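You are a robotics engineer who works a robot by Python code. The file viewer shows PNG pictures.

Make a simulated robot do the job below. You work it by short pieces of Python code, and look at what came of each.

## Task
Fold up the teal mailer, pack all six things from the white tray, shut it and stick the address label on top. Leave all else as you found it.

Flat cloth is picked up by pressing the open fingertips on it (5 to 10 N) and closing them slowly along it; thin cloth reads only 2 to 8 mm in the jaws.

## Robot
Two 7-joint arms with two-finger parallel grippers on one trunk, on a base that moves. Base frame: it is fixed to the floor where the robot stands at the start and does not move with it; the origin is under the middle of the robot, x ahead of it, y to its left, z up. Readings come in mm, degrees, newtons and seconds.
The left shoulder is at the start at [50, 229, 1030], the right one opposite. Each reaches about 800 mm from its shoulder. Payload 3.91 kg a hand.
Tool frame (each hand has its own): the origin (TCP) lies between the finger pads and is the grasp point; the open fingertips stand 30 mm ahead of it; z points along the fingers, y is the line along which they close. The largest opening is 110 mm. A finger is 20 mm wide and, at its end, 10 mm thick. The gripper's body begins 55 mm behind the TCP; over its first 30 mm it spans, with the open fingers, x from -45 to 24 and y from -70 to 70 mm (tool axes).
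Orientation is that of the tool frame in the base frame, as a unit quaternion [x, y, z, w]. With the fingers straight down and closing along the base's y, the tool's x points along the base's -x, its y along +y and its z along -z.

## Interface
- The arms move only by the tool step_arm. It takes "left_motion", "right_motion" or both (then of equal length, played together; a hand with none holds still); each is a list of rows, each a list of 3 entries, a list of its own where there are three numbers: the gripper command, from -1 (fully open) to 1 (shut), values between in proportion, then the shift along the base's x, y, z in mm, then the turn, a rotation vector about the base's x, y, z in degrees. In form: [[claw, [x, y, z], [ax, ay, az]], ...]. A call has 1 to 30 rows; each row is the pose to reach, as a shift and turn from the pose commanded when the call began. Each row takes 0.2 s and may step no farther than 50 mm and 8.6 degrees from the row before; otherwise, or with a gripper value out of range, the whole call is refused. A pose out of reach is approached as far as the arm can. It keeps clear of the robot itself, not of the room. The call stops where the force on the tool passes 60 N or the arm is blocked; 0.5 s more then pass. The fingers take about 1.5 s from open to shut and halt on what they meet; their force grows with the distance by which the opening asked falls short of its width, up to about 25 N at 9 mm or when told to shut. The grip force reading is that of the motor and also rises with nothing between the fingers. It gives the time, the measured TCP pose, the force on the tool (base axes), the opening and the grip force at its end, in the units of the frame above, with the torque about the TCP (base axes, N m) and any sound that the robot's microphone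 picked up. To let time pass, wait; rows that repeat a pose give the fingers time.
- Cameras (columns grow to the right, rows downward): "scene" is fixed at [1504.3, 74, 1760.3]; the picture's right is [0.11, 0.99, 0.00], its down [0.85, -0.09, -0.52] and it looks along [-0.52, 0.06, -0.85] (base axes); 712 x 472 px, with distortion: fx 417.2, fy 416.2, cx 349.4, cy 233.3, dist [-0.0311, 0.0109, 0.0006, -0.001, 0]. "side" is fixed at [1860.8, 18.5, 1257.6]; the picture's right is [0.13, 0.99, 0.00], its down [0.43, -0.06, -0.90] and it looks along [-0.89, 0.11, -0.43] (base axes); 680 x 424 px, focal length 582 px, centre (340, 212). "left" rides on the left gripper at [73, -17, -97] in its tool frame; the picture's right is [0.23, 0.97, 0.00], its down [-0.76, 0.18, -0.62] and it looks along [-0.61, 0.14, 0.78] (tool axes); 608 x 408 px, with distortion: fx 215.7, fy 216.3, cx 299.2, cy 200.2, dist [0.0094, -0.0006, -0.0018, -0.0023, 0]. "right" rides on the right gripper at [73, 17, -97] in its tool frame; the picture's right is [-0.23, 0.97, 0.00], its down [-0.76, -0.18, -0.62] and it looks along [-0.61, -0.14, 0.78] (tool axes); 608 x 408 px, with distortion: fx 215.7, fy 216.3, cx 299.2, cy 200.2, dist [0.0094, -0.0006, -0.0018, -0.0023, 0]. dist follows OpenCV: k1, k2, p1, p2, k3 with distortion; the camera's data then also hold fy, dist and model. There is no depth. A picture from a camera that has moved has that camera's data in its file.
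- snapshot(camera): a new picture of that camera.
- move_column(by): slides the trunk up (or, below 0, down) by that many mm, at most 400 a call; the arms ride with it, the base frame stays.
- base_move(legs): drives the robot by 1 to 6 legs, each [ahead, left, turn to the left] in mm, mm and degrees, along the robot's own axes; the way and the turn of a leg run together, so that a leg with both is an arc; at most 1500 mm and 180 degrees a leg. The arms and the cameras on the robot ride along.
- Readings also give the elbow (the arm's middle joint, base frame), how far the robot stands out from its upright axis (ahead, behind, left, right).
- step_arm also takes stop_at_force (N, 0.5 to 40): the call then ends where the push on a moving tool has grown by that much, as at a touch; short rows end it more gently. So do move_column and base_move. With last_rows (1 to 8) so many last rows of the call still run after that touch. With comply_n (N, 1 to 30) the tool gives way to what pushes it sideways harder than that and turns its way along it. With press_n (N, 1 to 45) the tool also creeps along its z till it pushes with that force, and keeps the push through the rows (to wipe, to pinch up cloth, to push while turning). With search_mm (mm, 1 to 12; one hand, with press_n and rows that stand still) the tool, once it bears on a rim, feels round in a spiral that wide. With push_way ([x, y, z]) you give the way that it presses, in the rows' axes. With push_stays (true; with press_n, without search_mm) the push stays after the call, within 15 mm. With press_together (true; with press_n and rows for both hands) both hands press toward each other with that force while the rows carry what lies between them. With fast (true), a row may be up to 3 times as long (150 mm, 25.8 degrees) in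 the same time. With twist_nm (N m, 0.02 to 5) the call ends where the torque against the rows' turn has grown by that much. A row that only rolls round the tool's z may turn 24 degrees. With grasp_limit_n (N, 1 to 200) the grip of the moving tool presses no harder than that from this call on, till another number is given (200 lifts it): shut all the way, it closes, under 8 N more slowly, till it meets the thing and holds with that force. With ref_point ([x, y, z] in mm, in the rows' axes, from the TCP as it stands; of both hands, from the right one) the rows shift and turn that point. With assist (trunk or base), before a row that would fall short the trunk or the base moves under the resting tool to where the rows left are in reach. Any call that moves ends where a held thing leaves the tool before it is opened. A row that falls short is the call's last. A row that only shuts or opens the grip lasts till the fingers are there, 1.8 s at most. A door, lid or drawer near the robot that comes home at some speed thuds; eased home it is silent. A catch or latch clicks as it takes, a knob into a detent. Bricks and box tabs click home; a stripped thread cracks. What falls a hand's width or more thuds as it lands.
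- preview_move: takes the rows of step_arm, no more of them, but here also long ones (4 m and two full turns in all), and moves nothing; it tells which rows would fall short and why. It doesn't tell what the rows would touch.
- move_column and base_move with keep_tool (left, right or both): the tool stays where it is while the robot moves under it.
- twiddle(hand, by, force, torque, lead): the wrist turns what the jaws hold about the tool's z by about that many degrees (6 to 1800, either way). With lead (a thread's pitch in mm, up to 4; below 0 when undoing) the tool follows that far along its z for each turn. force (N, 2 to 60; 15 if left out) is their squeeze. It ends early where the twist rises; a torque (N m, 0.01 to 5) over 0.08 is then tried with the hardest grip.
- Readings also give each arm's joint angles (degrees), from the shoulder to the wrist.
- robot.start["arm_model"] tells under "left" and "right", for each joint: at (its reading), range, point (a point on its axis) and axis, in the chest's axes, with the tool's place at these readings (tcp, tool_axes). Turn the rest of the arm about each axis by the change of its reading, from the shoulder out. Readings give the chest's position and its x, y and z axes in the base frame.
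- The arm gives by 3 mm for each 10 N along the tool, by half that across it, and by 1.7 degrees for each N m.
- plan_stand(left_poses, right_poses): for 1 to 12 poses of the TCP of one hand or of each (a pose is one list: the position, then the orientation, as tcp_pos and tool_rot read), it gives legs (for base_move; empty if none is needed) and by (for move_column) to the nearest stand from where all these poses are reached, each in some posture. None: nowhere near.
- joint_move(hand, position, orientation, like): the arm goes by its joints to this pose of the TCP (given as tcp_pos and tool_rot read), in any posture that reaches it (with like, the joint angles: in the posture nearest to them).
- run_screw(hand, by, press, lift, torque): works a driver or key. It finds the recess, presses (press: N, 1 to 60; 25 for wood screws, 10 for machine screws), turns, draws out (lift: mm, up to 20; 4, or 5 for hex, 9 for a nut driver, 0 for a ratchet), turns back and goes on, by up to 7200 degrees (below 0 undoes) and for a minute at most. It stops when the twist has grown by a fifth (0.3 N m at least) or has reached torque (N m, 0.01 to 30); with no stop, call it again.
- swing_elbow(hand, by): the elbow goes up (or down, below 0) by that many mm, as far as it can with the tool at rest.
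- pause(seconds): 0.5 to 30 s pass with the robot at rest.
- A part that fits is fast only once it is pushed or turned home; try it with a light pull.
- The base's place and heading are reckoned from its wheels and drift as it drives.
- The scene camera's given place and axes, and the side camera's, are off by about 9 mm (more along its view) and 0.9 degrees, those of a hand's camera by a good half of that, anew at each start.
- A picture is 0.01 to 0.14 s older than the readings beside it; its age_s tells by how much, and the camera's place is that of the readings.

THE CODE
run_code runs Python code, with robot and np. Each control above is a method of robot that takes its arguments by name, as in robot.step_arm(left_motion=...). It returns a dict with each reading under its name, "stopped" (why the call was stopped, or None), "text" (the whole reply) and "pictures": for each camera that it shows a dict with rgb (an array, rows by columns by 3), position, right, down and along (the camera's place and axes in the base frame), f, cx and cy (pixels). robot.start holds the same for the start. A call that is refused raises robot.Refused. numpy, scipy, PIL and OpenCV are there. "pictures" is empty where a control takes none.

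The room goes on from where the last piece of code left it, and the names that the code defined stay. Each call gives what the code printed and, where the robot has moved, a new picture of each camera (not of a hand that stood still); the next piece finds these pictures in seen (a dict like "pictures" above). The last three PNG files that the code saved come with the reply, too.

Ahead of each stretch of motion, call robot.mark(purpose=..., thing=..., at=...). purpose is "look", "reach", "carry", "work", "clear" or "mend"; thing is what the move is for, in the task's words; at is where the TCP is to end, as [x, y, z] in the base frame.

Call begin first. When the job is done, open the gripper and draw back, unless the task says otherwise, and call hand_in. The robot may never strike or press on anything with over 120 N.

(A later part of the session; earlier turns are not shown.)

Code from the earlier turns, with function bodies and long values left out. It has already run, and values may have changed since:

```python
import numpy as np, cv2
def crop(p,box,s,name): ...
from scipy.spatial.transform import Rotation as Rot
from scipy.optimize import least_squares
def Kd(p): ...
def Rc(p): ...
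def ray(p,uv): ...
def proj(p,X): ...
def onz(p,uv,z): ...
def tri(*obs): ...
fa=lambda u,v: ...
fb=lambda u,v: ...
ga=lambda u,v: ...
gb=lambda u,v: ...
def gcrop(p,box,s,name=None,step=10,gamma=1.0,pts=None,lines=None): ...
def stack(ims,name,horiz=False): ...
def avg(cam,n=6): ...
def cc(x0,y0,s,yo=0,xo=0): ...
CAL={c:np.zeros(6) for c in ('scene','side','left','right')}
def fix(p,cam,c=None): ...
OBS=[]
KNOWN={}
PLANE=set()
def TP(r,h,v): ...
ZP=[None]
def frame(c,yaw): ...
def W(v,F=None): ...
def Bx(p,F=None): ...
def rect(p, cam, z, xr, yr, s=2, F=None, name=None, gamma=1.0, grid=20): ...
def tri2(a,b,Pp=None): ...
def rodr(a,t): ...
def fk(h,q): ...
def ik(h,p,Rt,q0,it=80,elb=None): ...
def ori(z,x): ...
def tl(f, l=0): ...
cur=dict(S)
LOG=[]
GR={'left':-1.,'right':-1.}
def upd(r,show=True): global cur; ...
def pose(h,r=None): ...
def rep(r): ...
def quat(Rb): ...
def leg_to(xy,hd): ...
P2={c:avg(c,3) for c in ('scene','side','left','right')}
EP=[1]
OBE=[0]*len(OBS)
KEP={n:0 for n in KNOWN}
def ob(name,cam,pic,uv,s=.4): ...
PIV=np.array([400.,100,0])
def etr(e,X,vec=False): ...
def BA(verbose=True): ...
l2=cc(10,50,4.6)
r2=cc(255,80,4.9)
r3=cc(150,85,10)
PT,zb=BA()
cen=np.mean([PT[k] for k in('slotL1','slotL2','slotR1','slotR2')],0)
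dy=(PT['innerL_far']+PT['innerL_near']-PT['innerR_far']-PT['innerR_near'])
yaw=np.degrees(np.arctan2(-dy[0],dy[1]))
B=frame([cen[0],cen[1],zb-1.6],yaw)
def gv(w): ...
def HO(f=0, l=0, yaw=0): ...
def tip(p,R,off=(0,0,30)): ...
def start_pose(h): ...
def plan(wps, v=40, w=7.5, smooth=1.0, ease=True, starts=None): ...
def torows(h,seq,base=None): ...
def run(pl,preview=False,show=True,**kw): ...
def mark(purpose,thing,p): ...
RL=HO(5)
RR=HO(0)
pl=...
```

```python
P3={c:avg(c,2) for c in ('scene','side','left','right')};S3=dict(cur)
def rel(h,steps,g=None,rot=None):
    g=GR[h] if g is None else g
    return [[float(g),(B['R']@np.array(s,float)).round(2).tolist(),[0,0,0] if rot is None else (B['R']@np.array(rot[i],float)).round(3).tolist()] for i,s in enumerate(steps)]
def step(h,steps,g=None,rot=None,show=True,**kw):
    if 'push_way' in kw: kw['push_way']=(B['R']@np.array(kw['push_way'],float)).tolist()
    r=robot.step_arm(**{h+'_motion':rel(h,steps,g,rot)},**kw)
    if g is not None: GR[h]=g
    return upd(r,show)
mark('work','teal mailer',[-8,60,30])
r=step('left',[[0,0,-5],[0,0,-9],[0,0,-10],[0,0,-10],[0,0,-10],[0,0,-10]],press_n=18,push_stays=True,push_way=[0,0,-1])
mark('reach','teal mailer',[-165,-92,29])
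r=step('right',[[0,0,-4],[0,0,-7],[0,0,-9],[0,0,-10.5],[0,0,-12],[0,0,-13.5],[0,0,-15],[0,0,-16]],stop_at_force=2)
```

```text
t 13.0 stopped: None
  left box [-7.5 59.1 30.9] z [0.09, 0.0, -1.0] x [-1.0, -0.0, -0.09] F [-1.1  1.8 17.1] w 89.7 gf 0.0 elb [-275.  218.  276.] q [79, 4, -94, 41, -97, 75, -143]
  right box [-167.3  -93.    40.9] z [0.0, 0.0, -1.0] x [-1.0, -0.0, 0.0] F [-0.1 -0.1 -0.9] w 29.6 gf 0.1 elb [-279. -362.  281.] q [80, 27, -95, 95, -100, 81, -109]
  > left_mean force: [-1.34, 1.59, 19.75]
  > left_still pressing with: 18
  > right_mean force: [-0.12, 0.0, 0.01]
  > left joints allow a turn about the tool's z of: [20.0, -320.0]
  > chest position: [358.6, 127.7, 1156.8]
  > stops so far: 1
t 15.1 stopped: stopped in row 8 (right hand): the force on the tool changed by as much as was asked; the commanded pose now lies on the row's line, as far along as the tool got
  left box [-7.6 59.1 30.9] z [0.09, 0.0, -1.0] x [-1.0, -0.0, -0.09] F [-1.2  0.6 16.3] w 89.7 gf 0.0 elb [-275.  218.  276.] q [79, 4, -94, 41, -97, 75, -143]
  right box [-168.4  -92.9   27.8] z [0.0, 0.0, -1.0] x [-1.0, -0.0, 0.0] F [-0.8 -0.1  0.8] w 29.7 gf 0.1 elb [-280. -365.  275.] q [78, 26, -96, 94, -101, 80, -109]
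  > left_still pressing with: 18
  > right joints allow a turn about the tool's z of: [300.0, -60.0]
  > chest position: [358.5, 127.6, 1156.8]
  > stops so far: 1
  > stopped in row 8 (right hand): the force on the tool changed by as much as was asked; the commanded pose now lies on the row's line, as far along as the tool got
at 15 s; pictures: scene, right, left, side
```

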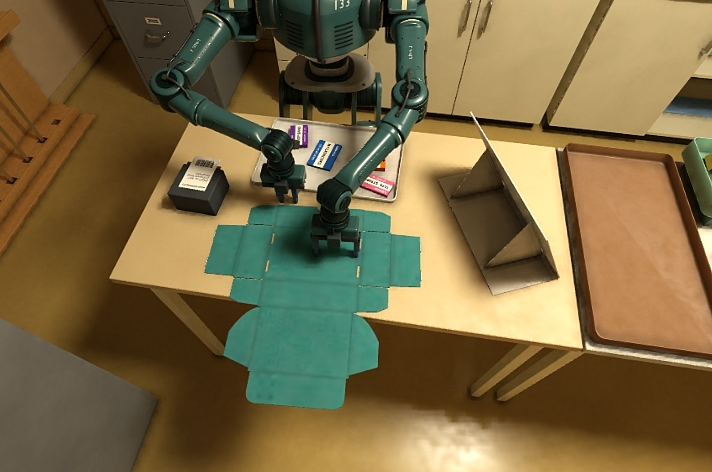

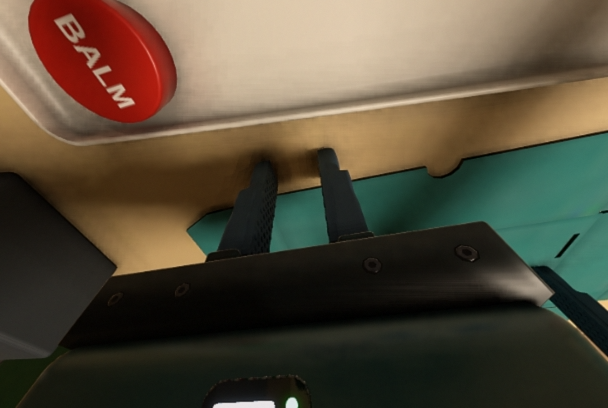

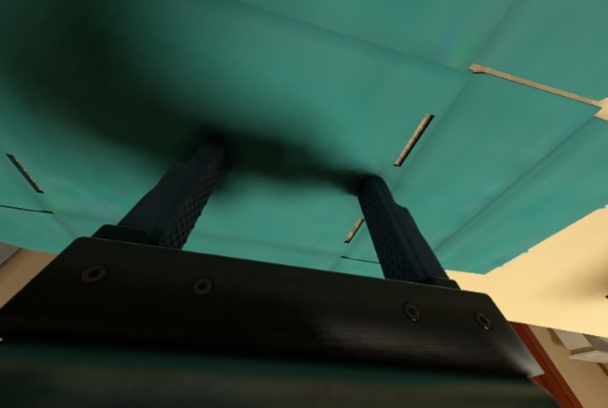

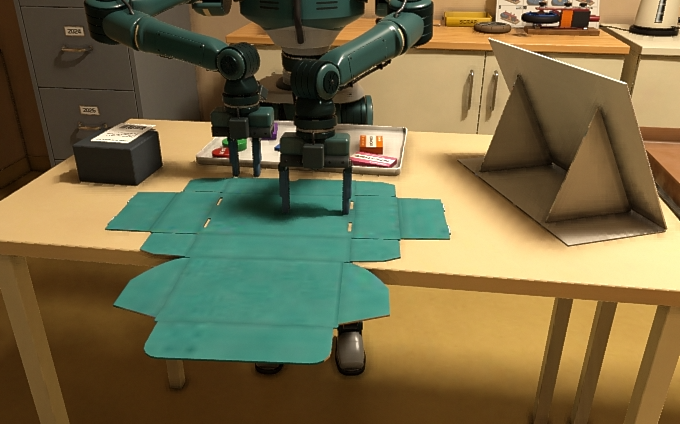

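```python
B['c'][2]=820.;ZP[0]=822.1
mark('work','teal mailer',[-160,-92,30])
r=step('right',[[3,0,0.1],[5.5,0,0.1],[7,0,0.1],[8,0,0.1],[9,0,0.1],[10,0,0.1],[11,0,0.1],[12,0,0.1]],stop_at_force=4)
```

```text
t 17.1 stopped: stopped in row 7 (right hand): the force on the tool changed by as much as was asked; the commanded pose now lies on the row's line, as far along as the tool got
  left box [-7.5 59.1 32.9] z [0.09, 0.0, -1.0] x [-1.0, -0.0, -0.09] F [-1.2  1.2 19.6] w 89.7 gf 0.0 elb [-275.  218.  278.] q [79, 4, -94, 41, -97, 75, -143]
  right box [-159.9  -91.7   30.4] z [0.0, 0.0, -1.0] x [-1.0, -0.0, 0.0] F [-0.7  0.2  0. ] w 29.7 gf 0.1 elb [-277. -361.  276.] q [78, 26, -96, 92, -101, 80, -110]
  > left_still pressing with: 18
  > right joints allow a turn about the tool's z of: [300.0, -60.0]
  > chest position: [358.4, 127.6, 1156.9]
  > stops so far: 1
  > stopped in row 7 (right hand): the force on the tool changed by as much as was asked; the commanded pose now lies on the row's line, as far along as the tool got
at 17 s; pictures: scene, right, side
```

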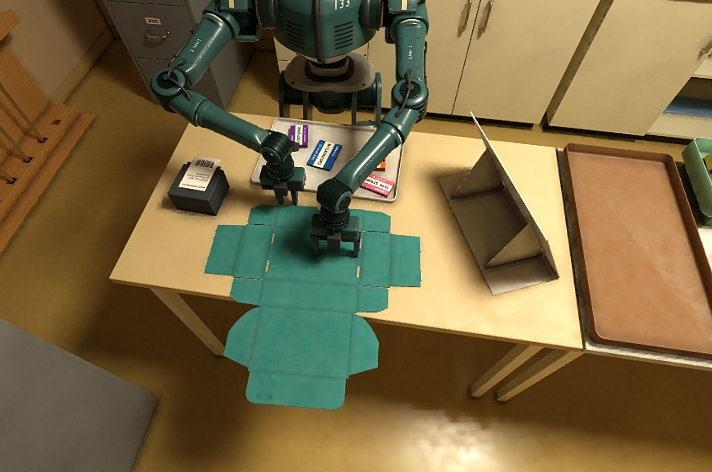

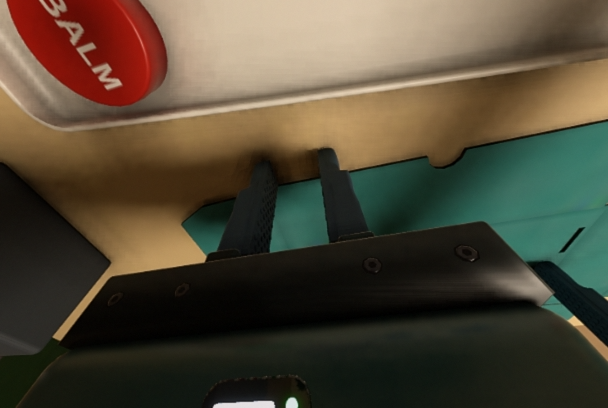

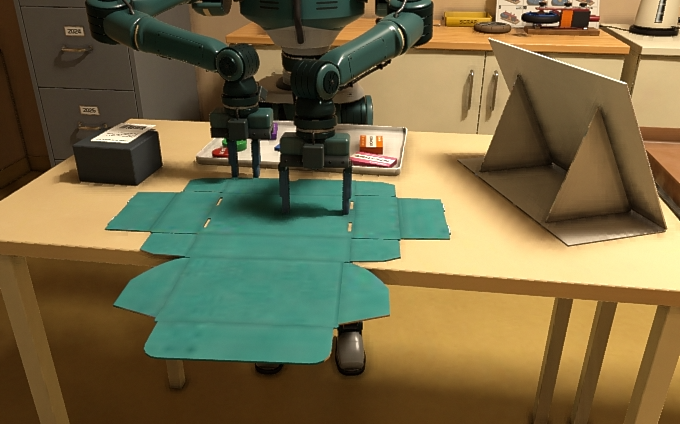

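```python
mark('work','teal mailer',[-155,-92,55])
st=[[0,0,-.4],[0,0,-.4],[0,0,-.4]]+[[73-np.sqrt(73**2-z*z),0,z] for z in (2,6,12,18,24)]
r=step('right',st,press_n=5,push_way=[1,0,0])
```

```text
t 19.1 stopped: None
  left box [-7.2 59.1 32.9] z [0.09, 0.0, -1.0] x [-1.0, -0.0, -0.09] F [-1.7  0.5 18.3] w 89.7 gf 0.1 elb [-274.  215.  280.] q [79, 4, -94, 41, -97, 75, -143]
  right box [-151.4  -91.3   54.8] z [0.0, 0.0, -1.0] x [-1.0, -0.0, 0.0] F [-0.3  1.1  0.7] w 29.7 gf 0.0 elb [-276. -359.  290.] q [81, 26, -94, 92, -99, 82, -111]
  > left_still pressing with: 18
  > right joints allow a turn about the tool's z of: [300.0, -60.0]
  > chest position: [358.4, 127.7, 1156.9]
  > stops so far: 1
at 19 s; pictures: scene, right, side
```

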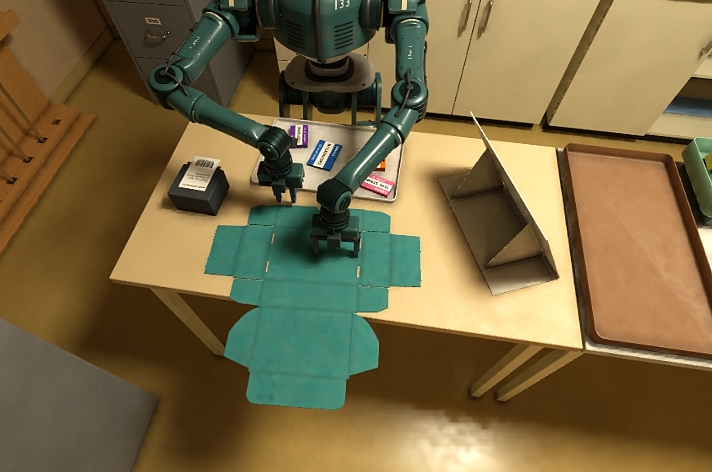

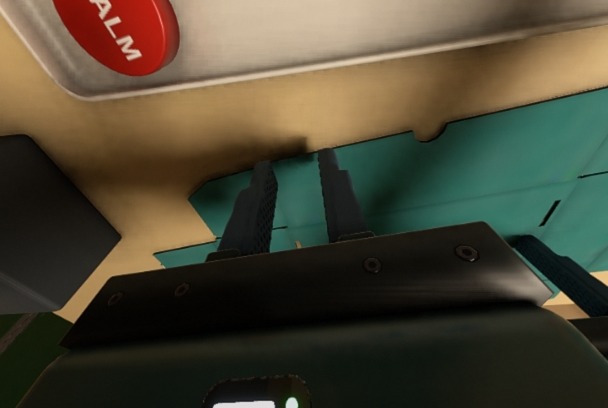

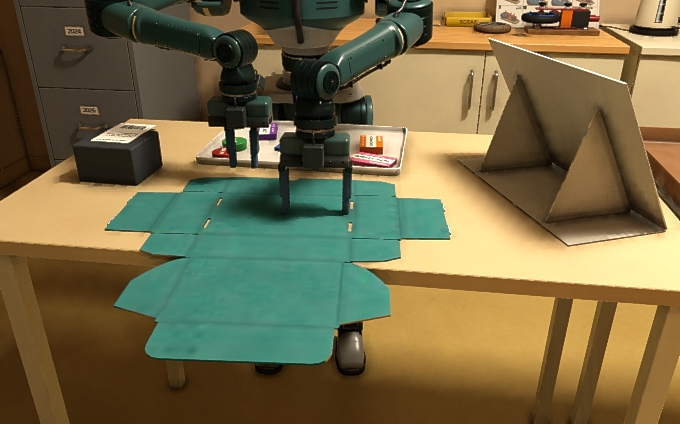

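```python
P4={c:avg(c,3) for c in ('scene','side','left','right')}
stack([gcrop(P2['side'],(170,165,410,215),6),gcrop(P4['side'],(170,165,410,215),6),rect(P4['right'],'right',2.1,(-180,-60),(-220,160),3.8)],'a.png')
gcrop(P4['right'],(170,110,470,270),5,'b.png',gamma=.6)
rect(P4['left'],'left',2.1,(-110,110),(-150,290),3.3,name='c.png')
print(LOG[-1]['text'])
```

```text
time: 19.1
left_tcp_pos: [979.8, 98.3, 852.9]
left_tool_rot: [0.09, 0.995, -0.004, 0.046]
left_force: [-1.6, 0.8, 18.3]
left_still pressing with: 18
left_wrist_torque: [0.18, 0.15, 0.13]
left_grip_width: 89.7
left_gripper_force: 0.1
left_joint angles: [79.4, 4.0, -93.6, 41.1, -96.9, 75.0, -143.3]
left_elbow: [746.0, 300.2, 1099.7]
right_tcp_pos: [810.6, -23.3, 874.8]
right_tool_rot: [0.09, 0.996, 0.0, 0.0]
right_force: [-0.1, 1.1, 0.7]
right_wrist_torque: [-0.01, 0.01, -0.01]
right_grip_width: 29.7
right_gripper_force: 0.0
right_joint angles: [80.6, 25.9, -94.3, 91.9, -98.7, 82.0, -111.2]
right_elbow: [639.2, -264.1, 1109.7]
right joints allow a turn about the tool's z of: [300.0, -60.0]
trunk travel left (down, up): [-377.0, 126.0]
robot x, y, heading: [362.4, 125.9, -8.4]
stands out: [656.0, 295.0, 295.0, 407.0]
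chest position: [358.4, 127.7, 1156.9]
chest axes: [[0.9888, -0.1491, 0.002], [0.1491, 0.9888, 0.0001], [-0.002, 0.0002, 1.0]]
stops so far: 1
at 19 s; pictures: a.png, b.png, c.png
```

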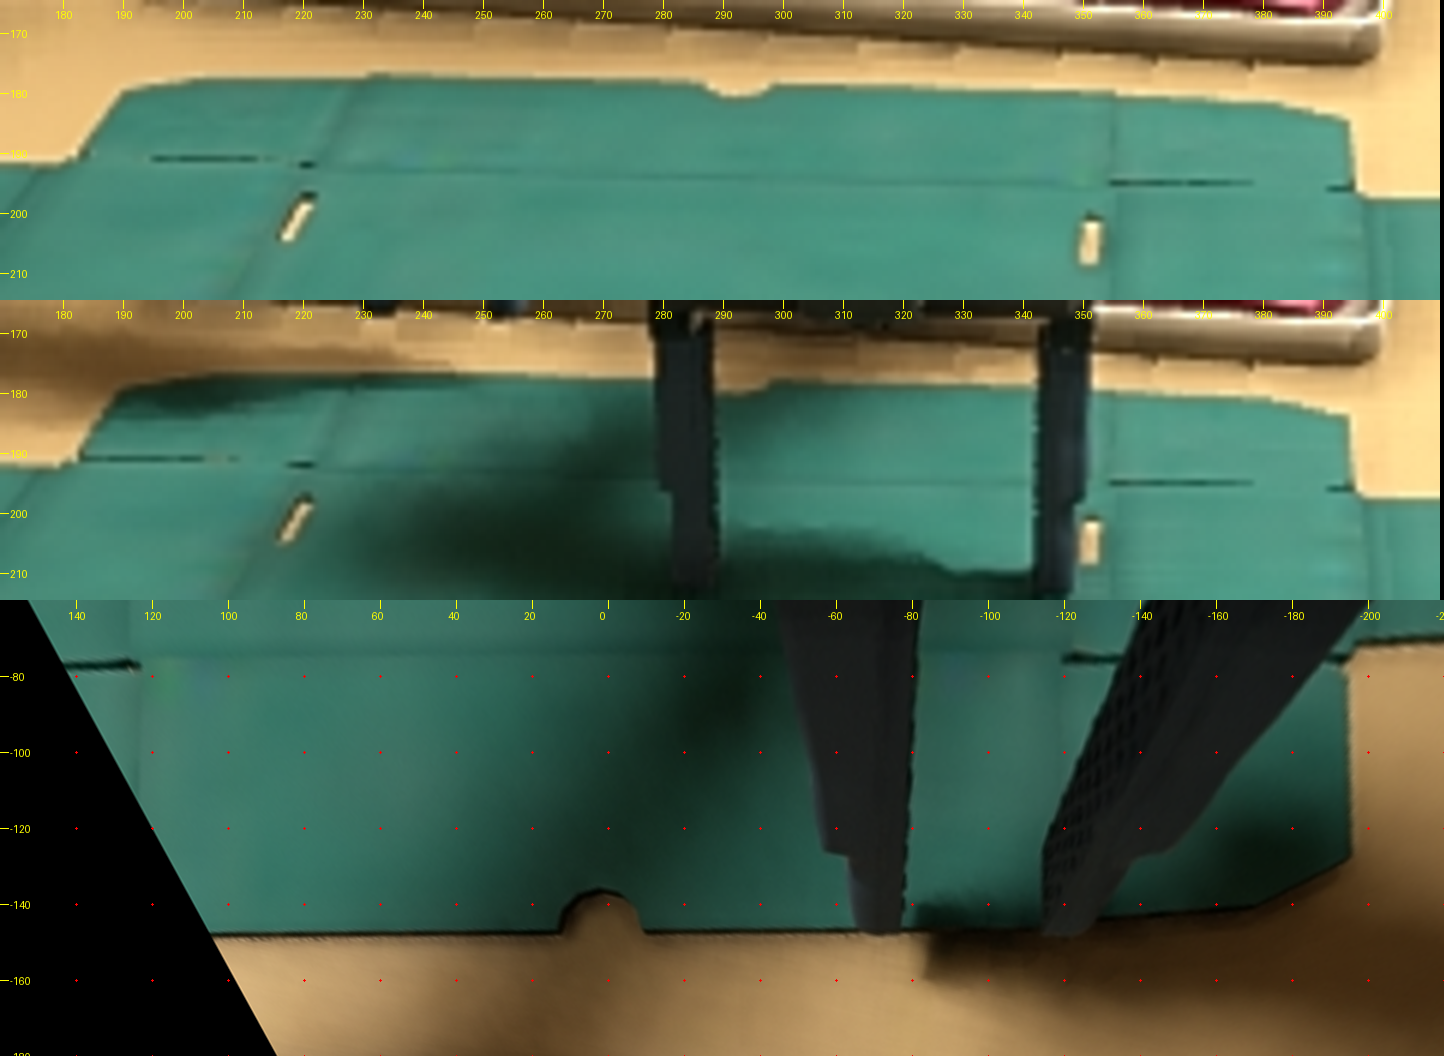

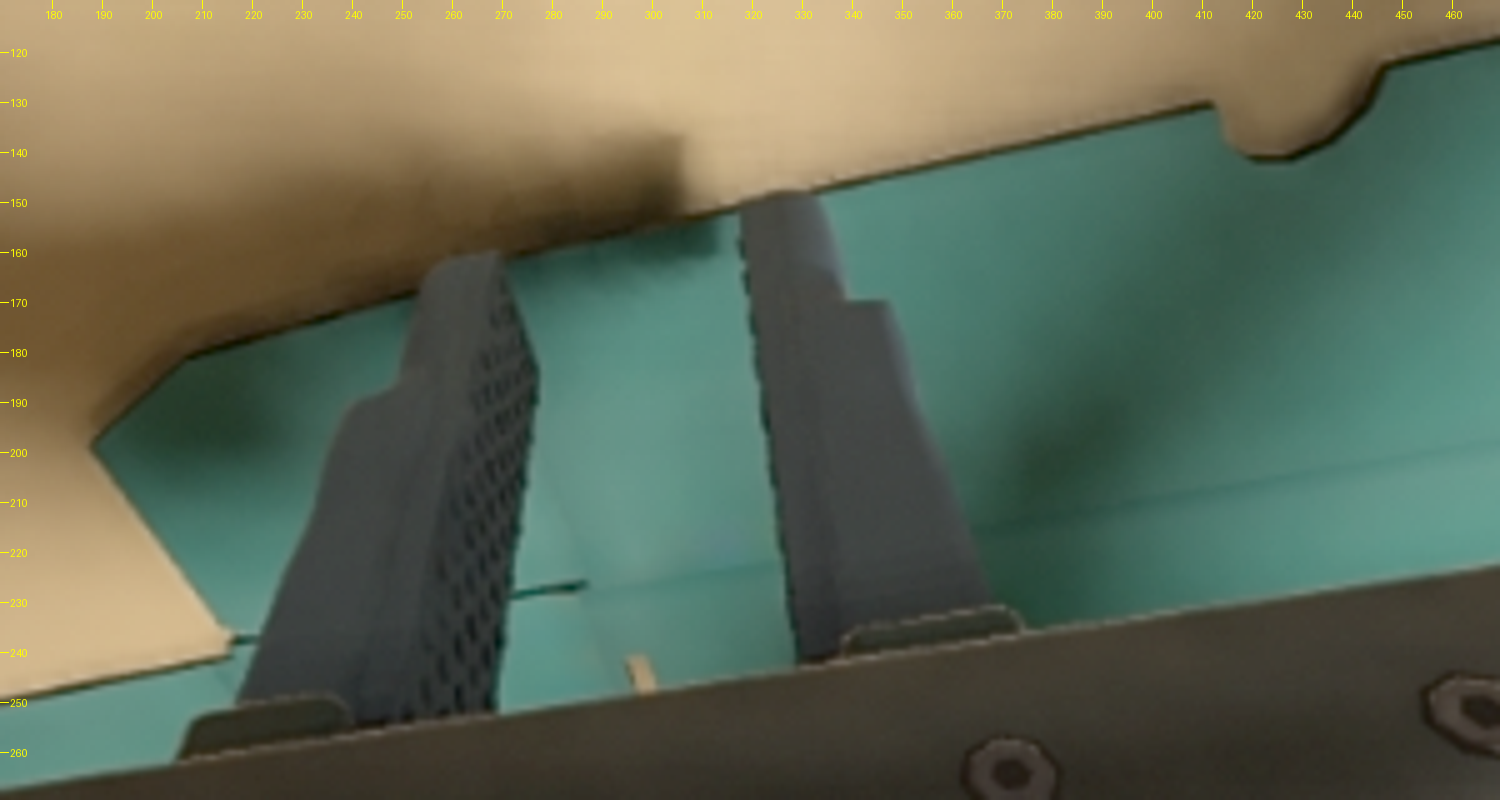

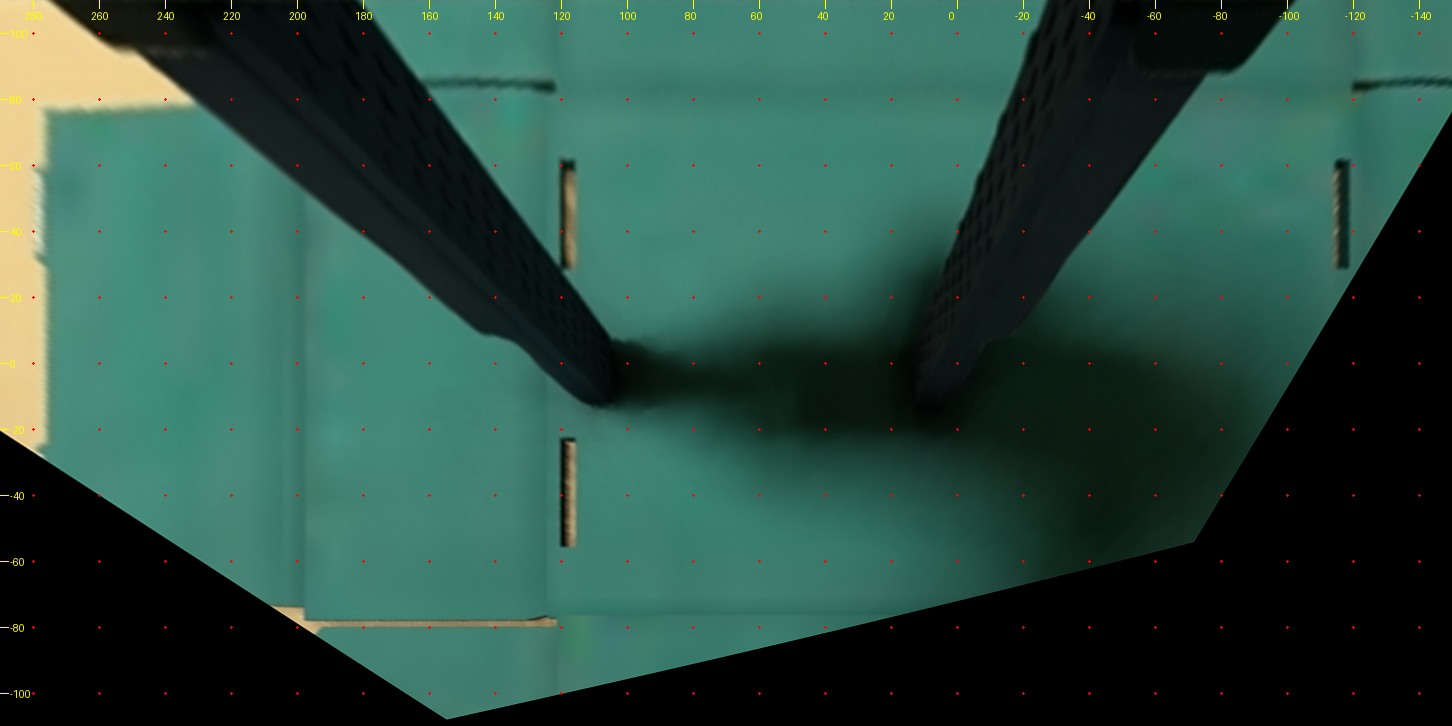

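```python
for i,r in enumerate(LOG): print(i,r['time'],list(r['pictures']))
a=rect(P3['left'],'left',2.1,(-90,90),(90,210),5);b=rect(P4['left'],'left',2.1,(-90,90),(90,210),5)
stack([a,b],'a.png',True)
a=rect(P3['right'],'right',2.1,(-165,-115),(-210,80),5);b=rect(LOG[-2]['pictures']['right'],'right',2.1,(-165,-115),(-210,80),5);c=rect(P4['right'],'right',2.1,(-165,-115),(-210,80),5)
stack([a,b,c],'b.png')
def shift(p,q,box):
    A=cv2.cvtColor(p['rgb'][box[1]:box[3],box[0]:box[2]],cv2.COLOR_RGB2GRAY).astype(np.float32);Bq=cv2.cvtColor(q['rgb'][box[1]:box[3],box[0]:box[2]],cv2.COLOR_RGB2GRAY).astype(np.float32)
    M=np.eye(2,3,dtype=np.float32);_,M=cv2.findTransformECC(A,Bq,M,cv2.MOTION_TRANSLATION);return np.round(M[:,2],2).tolist()
for n,bx in dict(flapR=(198,255,225,280),flapL=(408,270,430,295),tuckR=(238,385,265,410),tuckL=(325,392,352,416)).items(): print(n,shift(P3['scene'],P4['scene'],bx))
```

```text
0 2.1 []
1 9.1 []
2 11.6 []
3 13.0 []
4 15.1 []
5 17.1 []
6 19.1 []
Traceback (most recent call last):
  File "code22", line 5, in <module>
    a=rect(P3['right'],'right',2.1,(-165,-115),(-210,80),5);b=rect(LOG[-2]['pictures']['right'],'right',2.1,(-165,-115),(-210,80),5);c=rect(P4['right'],'right',2.1,(-165,-115),(-210,80),5)
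                                                                   ~~~~~~~~~~~~~~~~~~~^^^^^^^^^
KeyError: 'right'
at 19 s; pictures: a.png
```

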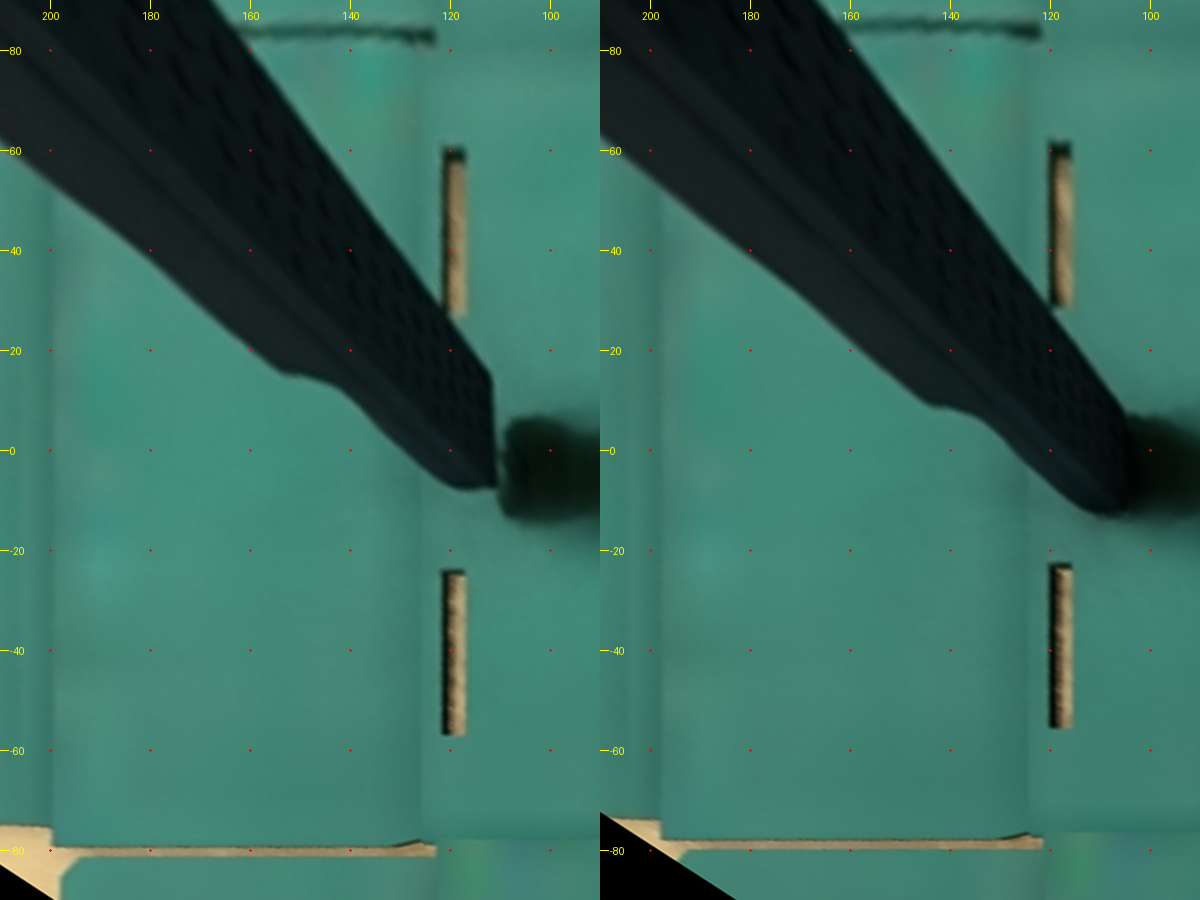

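```python
a=rect(P3['right'],'right',2.1,(-165,-115),(-210,80),5);c=rect(P4['right'],'right',2.1,(-165,-115),(-210,80),5)
stack([a,c],'b.png')
def shift(p,q,box):
    A=cv2.cvtColor(p['rgb'][box[1]:box[3],box[0]:box[2]],cv2.COLOR_RGB2GRAY).astype(np.float32);Bq=cv2.cvtColor(q['rgb'][box[1]:box[3],box[0]:box[2]],cv2.COLOR_RGB2GRAY).astype(np.float32)
    M=np.eye(2,3,dtype=np.float32);_,M=cv2.findTransformECC(A,Bq,M,cv2.MOTION_TRANSLATION);return np.round(M[:,2].astype(float),2).tolist()
for n,bx in dict(flapR=(198,255,225,280),flapL=(408,270,430,295),tuckR=(238,385,265,410),tuckL=(325,392,352,416),earL=(375,205,400,225)).items(): print(n,shift(P3['scene'],P4['scene'],bx))
print('side earL',shift(P3['side'],P4['side'],(375,176,402,192)),'flapL',shift(P3['side'],P4['side'],(435,225,460,245)))
print(proj(fix(P3['scene'],'scene'),W([[0,0,0],[1,0,0],[0,1,0]])).round(2).tolist())
```

```text
flapR [0.15, 0.39]
flapL [0.03, -0.12]
tuckR [0.52, 0.56]
tuckL [0.56, -0.12]
earL [-0.35, -0.18]
side earL [-0.18, -0.15] flapL [0.06, -0.09]
[[314.07, 254.5], [314.03, 254.84], [314.46, 254.53]]
at 19 s; pictures: b.png
```

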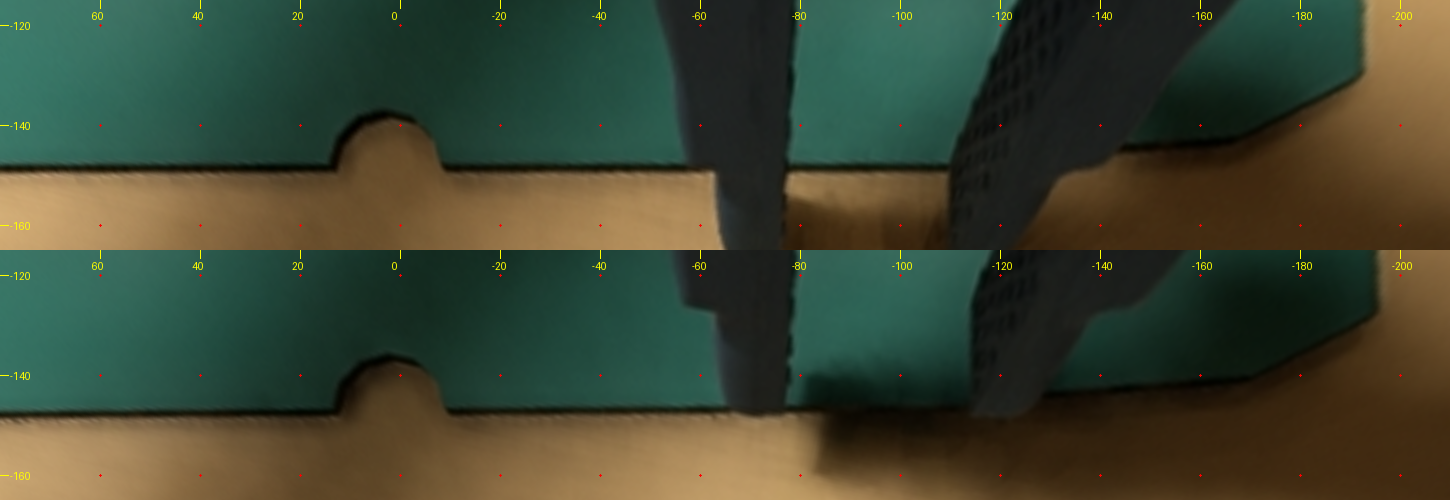

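```python
mark('mend','teal mailer',[-158,-34,30])
pl=plan({'right':[([-165,-55,42],RR,gv(102)),([-165,-34,34],RR,gv(102))]},v=[18,12])
r=run(pl,show=False)
r=step('right',[[0,0,-2],[0,0,-3.5],[0,0,-4.5],[0,0,-5.5],[0,0,-6.5],[0,0,-7.5]],stop_at_force=2)
x0=start_pose('right')[0][0];d=-159.3-x0
r=step('right',[[d-1,0,-.3],[d+1,0,-.3],[d+2.5,0,-.3],[d+2.5,0,-.3],[d+2.5,0,-.3],[d+2.5,0,-.3]])
print(r['right_wrist_torque'])
```

```text
t 22.6 stopped: stopped in row 4 (right hand): the force on the tool changed by as much as was asked; the commanded pose now lies on the row's line, as far along as the tool got
  left box [-7.2 59.1 32.9] z [0.09, 0.0, -1.0] x [-1.0, -0.0, -0.09] F [-1.   0.2 17.6] w 89.7 gf 0.0 elb [-274.  215.  280.] q [79, 4, -94, 41, -97, 75, -143]
  right box [-163.3  -33.9   30.1] z [0.01, 0.0, -1.0] x [-1.0, 0.01, -0.01] F [ 0.3  0.4 -0.5] w 101.8 gf 0.0 elb [-262. -312.  273.] q [78, 16, -96, 87, -101, 80, -106]
  > left_still pressing with: 18
  > right joints allow a turn about the tool's z of: [300.0, -60.0]
  > chest position: [358.4, 127.7, 1156.8]
  > stops so far: 1
  > stopped in row 4 (right hand): the force on the tool changed by as much as was asked; the commanded pose now lies on the row's line, as far along as the tool got
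t 23.9 stopped: None
  left box [-7.2 59.1 32.9] z [0.09, 0.0, -1.0] x [-1.0, -0.0, -0.09] F [-1.   1.3 18.3] w 89.7 gf 0.1 elb [-274.  215.  280.] q [79, 4, -94, 41, -97, 75, -143]
  right box [-160.3  -34.4   29.7] z [0.0, 0.0, -1.0] x [-1.0, 0.0, -0.0] F [-4.4 -1.7  0. ] w 101.5 gf 0.0 elb [-262. -310.  269.] q [78, 16, -96, 85, -101, 80, -107]
  > left_mean force: [-0.71, 1.38, 17.99]
  > left_still pressing with: 18
  > right_mean force: [-3.75, -0.36, 0.65]
  > right joints allow a turn about the tool's z of: [300.0, -60.0]
  > chest position: [358.2, 127.6, 1156.9]
  > stops so far: 1
[0.04, 0.1, 0.23]
at 24 s; pictures: scene, right, side
```

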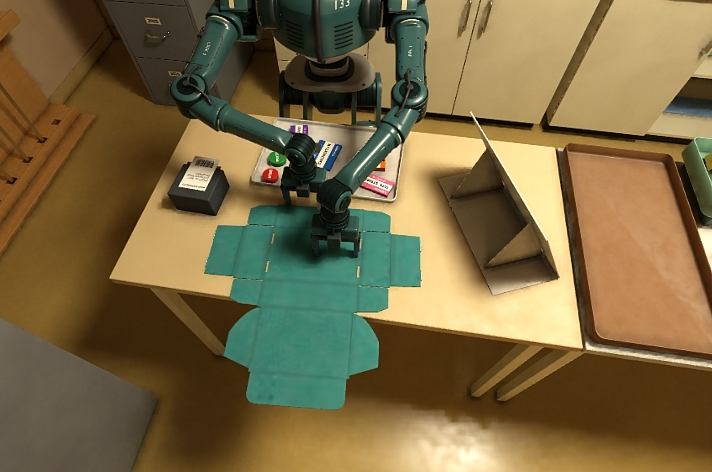

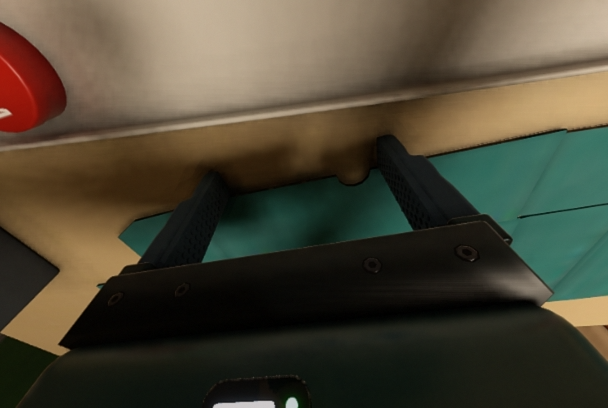

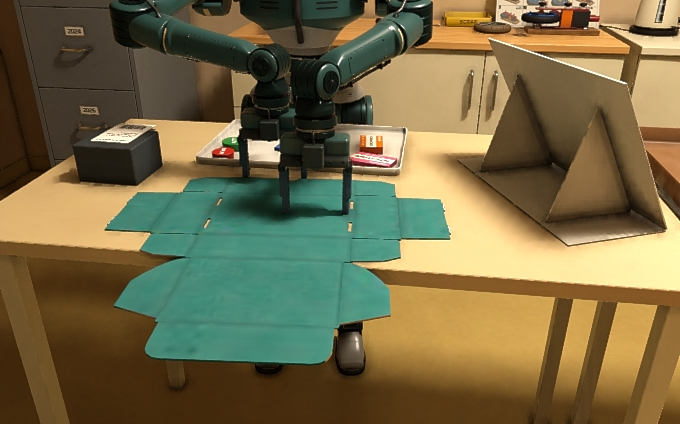

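```python
mark('work','teal mailer',[-158,-34,38])
r=step('right',[[2,0,0],[3.5,0,0],[3.5,0,0],[3.6,0,2],[3.8,0,5],[4,0,8],[4,0,8],[4,0,8],[4,0,8]])
print(r['right_wrist_torque'])
```

```text
t 25.8 stopped: None
  left box [-5.1 59.6 34. ] z [0.1, 0.0, -1.0] x [-1.0, -0.0, -0.1] F [ 2.   1.  17.9] w 89.7 gf 0.0 elb [-274.  215.  280.] q [79, 4, -94, 41, -97, 75, -143]
  right box [-157.8  -34.    34.5] z [-0.01, -0.01, -1.0] x [-1.0, -0.0, 0.01] F [-7.7  0.2 -1.4] w 101.5 gf 0.1 elb [-264. -308.  277.] q [79, 16, -95, 85, -100, 82, -108]
  > left_mean force: [1.47, 0.35, 17.67]
  > left_still pressing with: 18
  > right_mean force: [-7.22, 0.42, -1.22]
  > right joints allow a turn about the tool's z of: [300.0, -60.0]
  > chest position: [358.3, 127.6, 1156.8]
  > stops so far: 1
[-0.08, 0.19, 0.33]
at 26 s; pictures: scene, right, side
```

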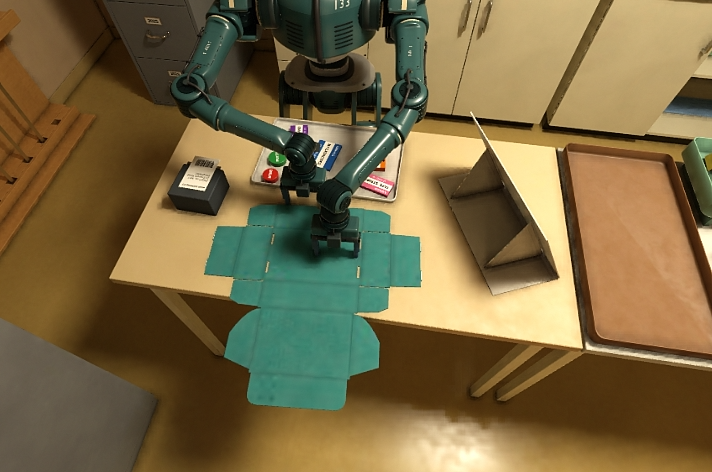

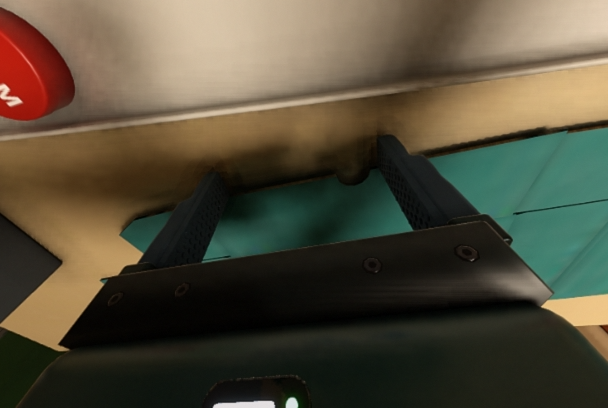

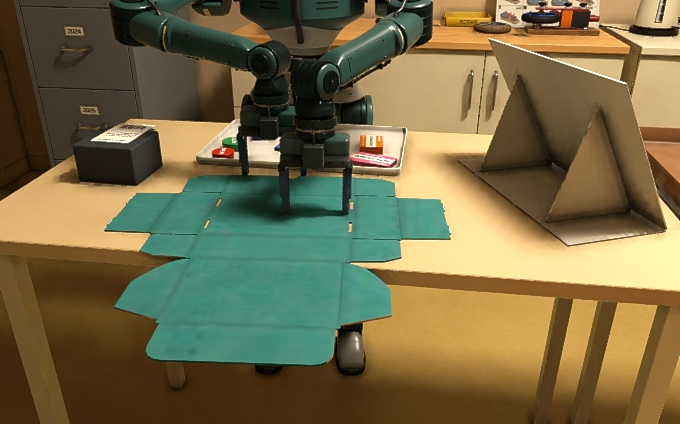

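```python
arc=lambda z:73-np.sqrt(73**2-z*z)
st=[[arc(z)-arc(5)+min(1.5,(z-5)*.3),0,z-5] for z in (8,12,16,20,24,24,24,24)]
mark('work','teal mailer',[-152,-34,54])
r=step('right',st)
print(r['right_wrist_torque'],r['left_wrist_torque'])
```

```text
t 27.5 stopped: None
  left box [-4.9 59.6 34. ] z [0.1, 0.0, -1.0] x [-1.0, -0.0, -0.1] F [ 2.   1.3 18.1] w 89.7 gf 0.1 elb [-274.  215.  280.] q [79, 4, -94, 41, -97, 75, -143]
  right box [-149.3  -35.7   56. ] z [0.0, 0.0, -1.0] x [-1.0, 0.0, -0.0] F [ 0.  -0.6  0.1] w 101.8 gf 0.0 elb [-263. -308.  287.] q [81, 16, -94, 85, -98, 83, -108]
  > left_mean force: [1.34, 0.53, 18.37]
  > left_still pressing with: 18
  > right_mean force: [0.22, 0.08, 0.2]
  > right joints allow a turn about the tool's z of: [300.0, -60.0]
  > chest position: [358.7, 127.6, 1156.9]
  > stops so far: 1
[0.01, -0.02, 0.02] [0.19, 0.04, 0.11]
at 28 s; pictures: scene, right, side
```

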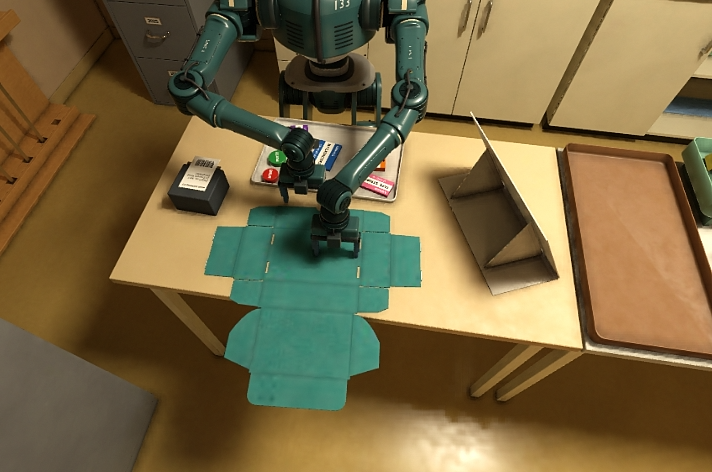

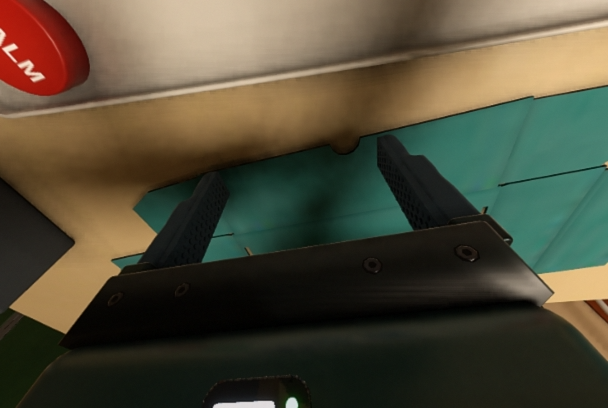

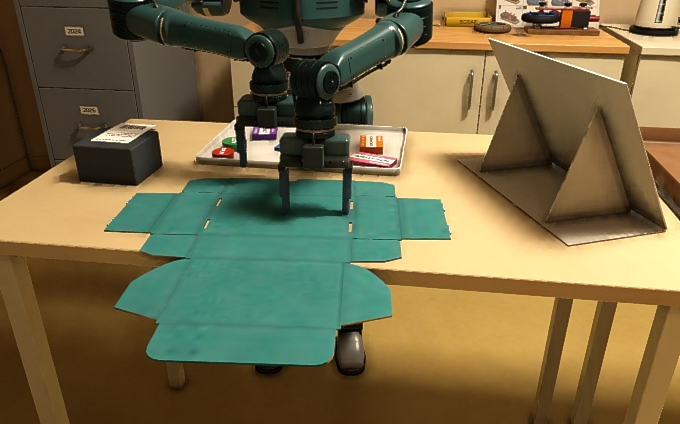

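```python
mark('mend','teal mailer',[-152,-30,42])
r=step('left',[[0,0,0]]*2,press_n=26,push_stays=True,push_way=[0,0,-1],show=False)
pl=plan({'right':[([-163,-30,43],RR,gv(102)),([-163,-30,33],RR,gv(102))]},v=[14,10])
r=run(pl,show=False)
r=step('right',[[0,0,-2],[0,0,-3],[0,0,-4],[0,0,-5],[0,0,-6],[0,0,-7]],stop_at_force=2)
d=-157.8-start_pose('right')[0][0]
r=step('right',[[d,0,-.6],[d+3,0,-.6],[d+6,0,-.6],[d+8,0,-.6],[d+8,0,-.6],[d+8,0,-.6]],show=False)
rep(r);print(r['right_wrist_torque'])
r=step('right',[[0,0,0],[0,0,0],[0,0,0],[0,0,3],[.3,0,6],[.6,0,9],[1,0,12],[1,0,12],[1,0,12],[1,0,12]],press_n=14,push_way=[1,0,0],push_stays=True)
print(r['right_wrist_torque'],r['left_wrist_torque'])
```

```text
t 30.9 stopped: stopped in row 6 (right hand): the force on the tool changed by as much as was asked; the commanded pose now lies on the row's line, as far along as the tool got
  left box [-4.8 59.6 34. ] z [0.1, 0.0, -1.0] x [-1.0, -0.0, -0.1] F [-0.2  1.3 25.5] w 89.7 gf 0.1 elb [-276.  215.  279.] q [79, 4, -94, 40, -97, 75, -144]
  right box [-163.1  -28.5   30.1] z [-0.0, -0.0, -1.0] x [-1.0, -0.0, 0.0] F [-0.1  0.4 -0.3] w 101.8 gf 0.2 elb [-265. -307.  271.] q [78, 15, -96, 85, -101, 81, -107]
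  > left_still pressing with: 26
  > right joints allow a turn about the tool's z of: [300.0, -60.0]
  > chest position: [358.7, 127.5, 1156.6]
  > stops so far: 1
  > stopped in row 6 (right hand): the force on the tool changed by as much as was asked; the commanded pose now lies on the row's line, as far along as the tool got
t 32.3 stopped: None
  left box [-4.6 59.7 34. ] z [0.1, 0.0, -0.99] x [-0.99, -0.01, -0.1] F [ 3.   0.3 25.8] w 89.7 gf 0.1 elb [-274.  216.  276.] q [79, 4, -94, 40, -97, 74, -144]
  right box [-155.8  -29.2   30.5] z [-0.02, 0.0, -1.0] x [-1.0, -0.01, 0.02] F [-15.9  -3.    6.1] w 101.4 gf 0.0 elb [-263. -301.  272.] q [78, 14, -95, 82, -99, 81, -110]
  > left_mean force: [2.6, 0.42, 24.68]
  > left_still pressing with: 26
  > right_mean force: [-15.86, 0.47, 5.77]
  > right joints allow a turn about the tool's z of: [310.0, -60.0]
  > chest position: [357.6, 126.3, 1157.3]
  > stops so far: 1
[0.08, 0.4, 0.23]
t 34.5 stopped: None
  left box [-5.  60.7 33.6] z [0.1, 0.0, -0.99] x [-0.99, -0.01, -0.1] F [ 3.9  0.8 26.3] w 89.6 gf 0.1 elb [-274.  214.  278.] q [79, 4, -94, 40, -97, 74, -143]
  right box [-154.2  -30.3   39.4] z [-0.03, -0.01, -1.0] x [-1.0, -0.02, 0.03] F [-12.3  -1.1   0.2] w 101.5 gf 0.1 elb [-265. -300.  277.] q [79, 14, -95, 82, -99, 82, -110]
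  > left_mean force: [3.58, 0.41, 25.01]
  > left_still pressing with: 26
  > right_mean force: [-11.98, 0.46, -0.74]
  > right_still pressing with: 14
  > right joints allow a turn about the tool's z of: [300.0, -60.0]
  > chest position: [357.5, 127.1, 1157.4]
  > stops so far: 1
[-0.06, 0.38, 0.35] [0.15, 0.0, 0.14]
at 35 s; pictures: scene, right, side
```

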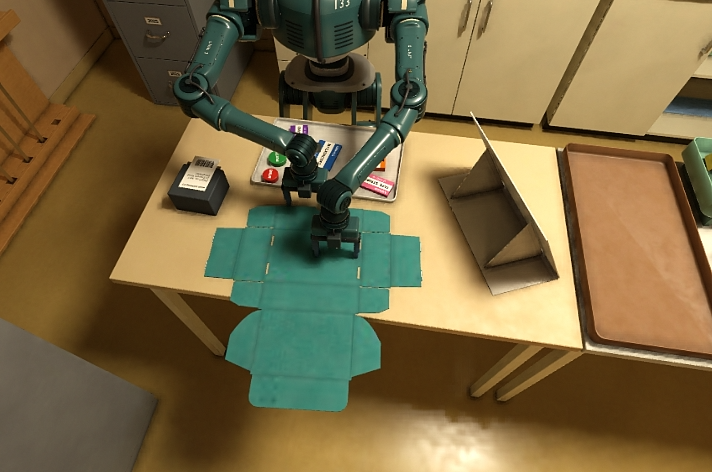

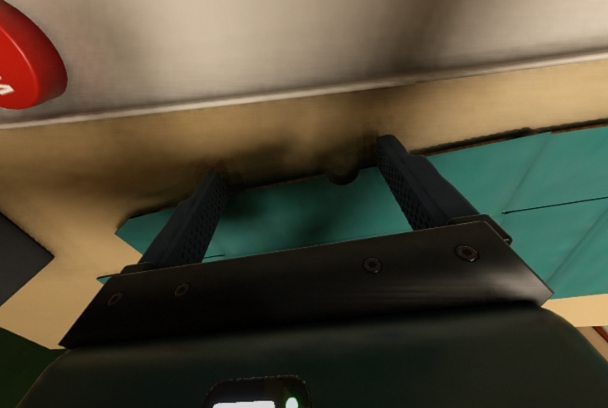

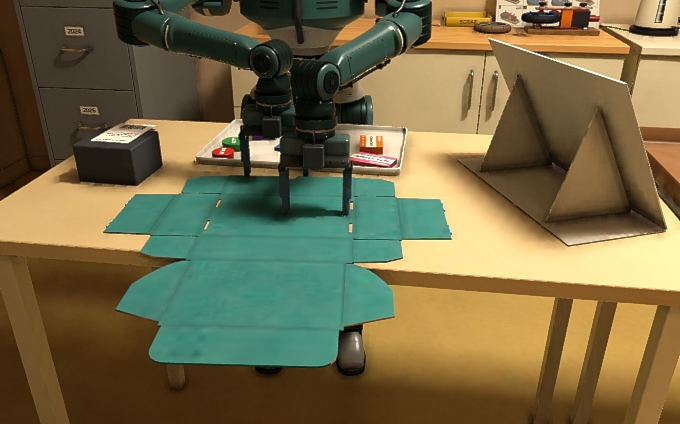

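```python
def about(pt,rv,d):
    # TCP shift for a turn rv (deg, box axes) about point pt (from TCP, box axes) plus shift d
    pt=np.array(pt,float);return np.array(d,float)+pt-Rot.from_rotvec(np.radians(rv)).apply(pt)
A=[10,52,-30];st=[];ro=[]
for k in (.2,.45,.7,1,1,1,1):
    z=9+13*k;rv=[6.5*k,0,-1.2*min(1,2.5*k)];ro.append(rv);st.append(about(A,rv,[arc(z)-arc(9),0,13*k]))
mark('work','teal mailer',[-152,-33,46])
r=step('right',st,rot=ro,press_n=14,push_way=[1,0,0],push_stays=True)
print(r['right_wrist_torque'],r['left_wrist_torque'])
p,R=start_pose('right');print(p+R@[-10,52,30],p+R@[-10,-52,30])
```

```text
t 36.4 stopped: None
  left box [-4.8 60.8 33.6] z [0.1, -0.0, -0.99] x [-0.99, -0.01, -0.1] F [ 2.3  0.4 25.1] w 89.6 gf 0.1 elb [-271.  216.  281.] q [79, 4, -94, 40, -97, 75, -143]
  right box [-121.   -32.    47.7] z [-0.0, 0.11, -0.99] x [-1.0, 0.01, 0.0] F [-0.7  0.3  0.4] w 101.6 gf 0.0 elb [-265. -313.  272.] q [78, 17, -91, 79, -97, 78, -115]
  > left_mean force: [2.87, 0.54, 26.56]
  > left_still pressing with: 26
  > right_mean force: [0.0, 0.13, -0.06]
  > right_still pressing with: 14
  > right joints allow a turn about the tool's z of: [290.0, -50.0]
  > chest position: [358.5, 125.9, 1156.3]
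  > stops so far: 1
[0.01, -0.01, -0.02] [0.17, 0.06, 0.13]
[-110.4   22.9   23.7] [-111.8  -80.4   12. ]
at 36 s; pictures: scene, right, side
```

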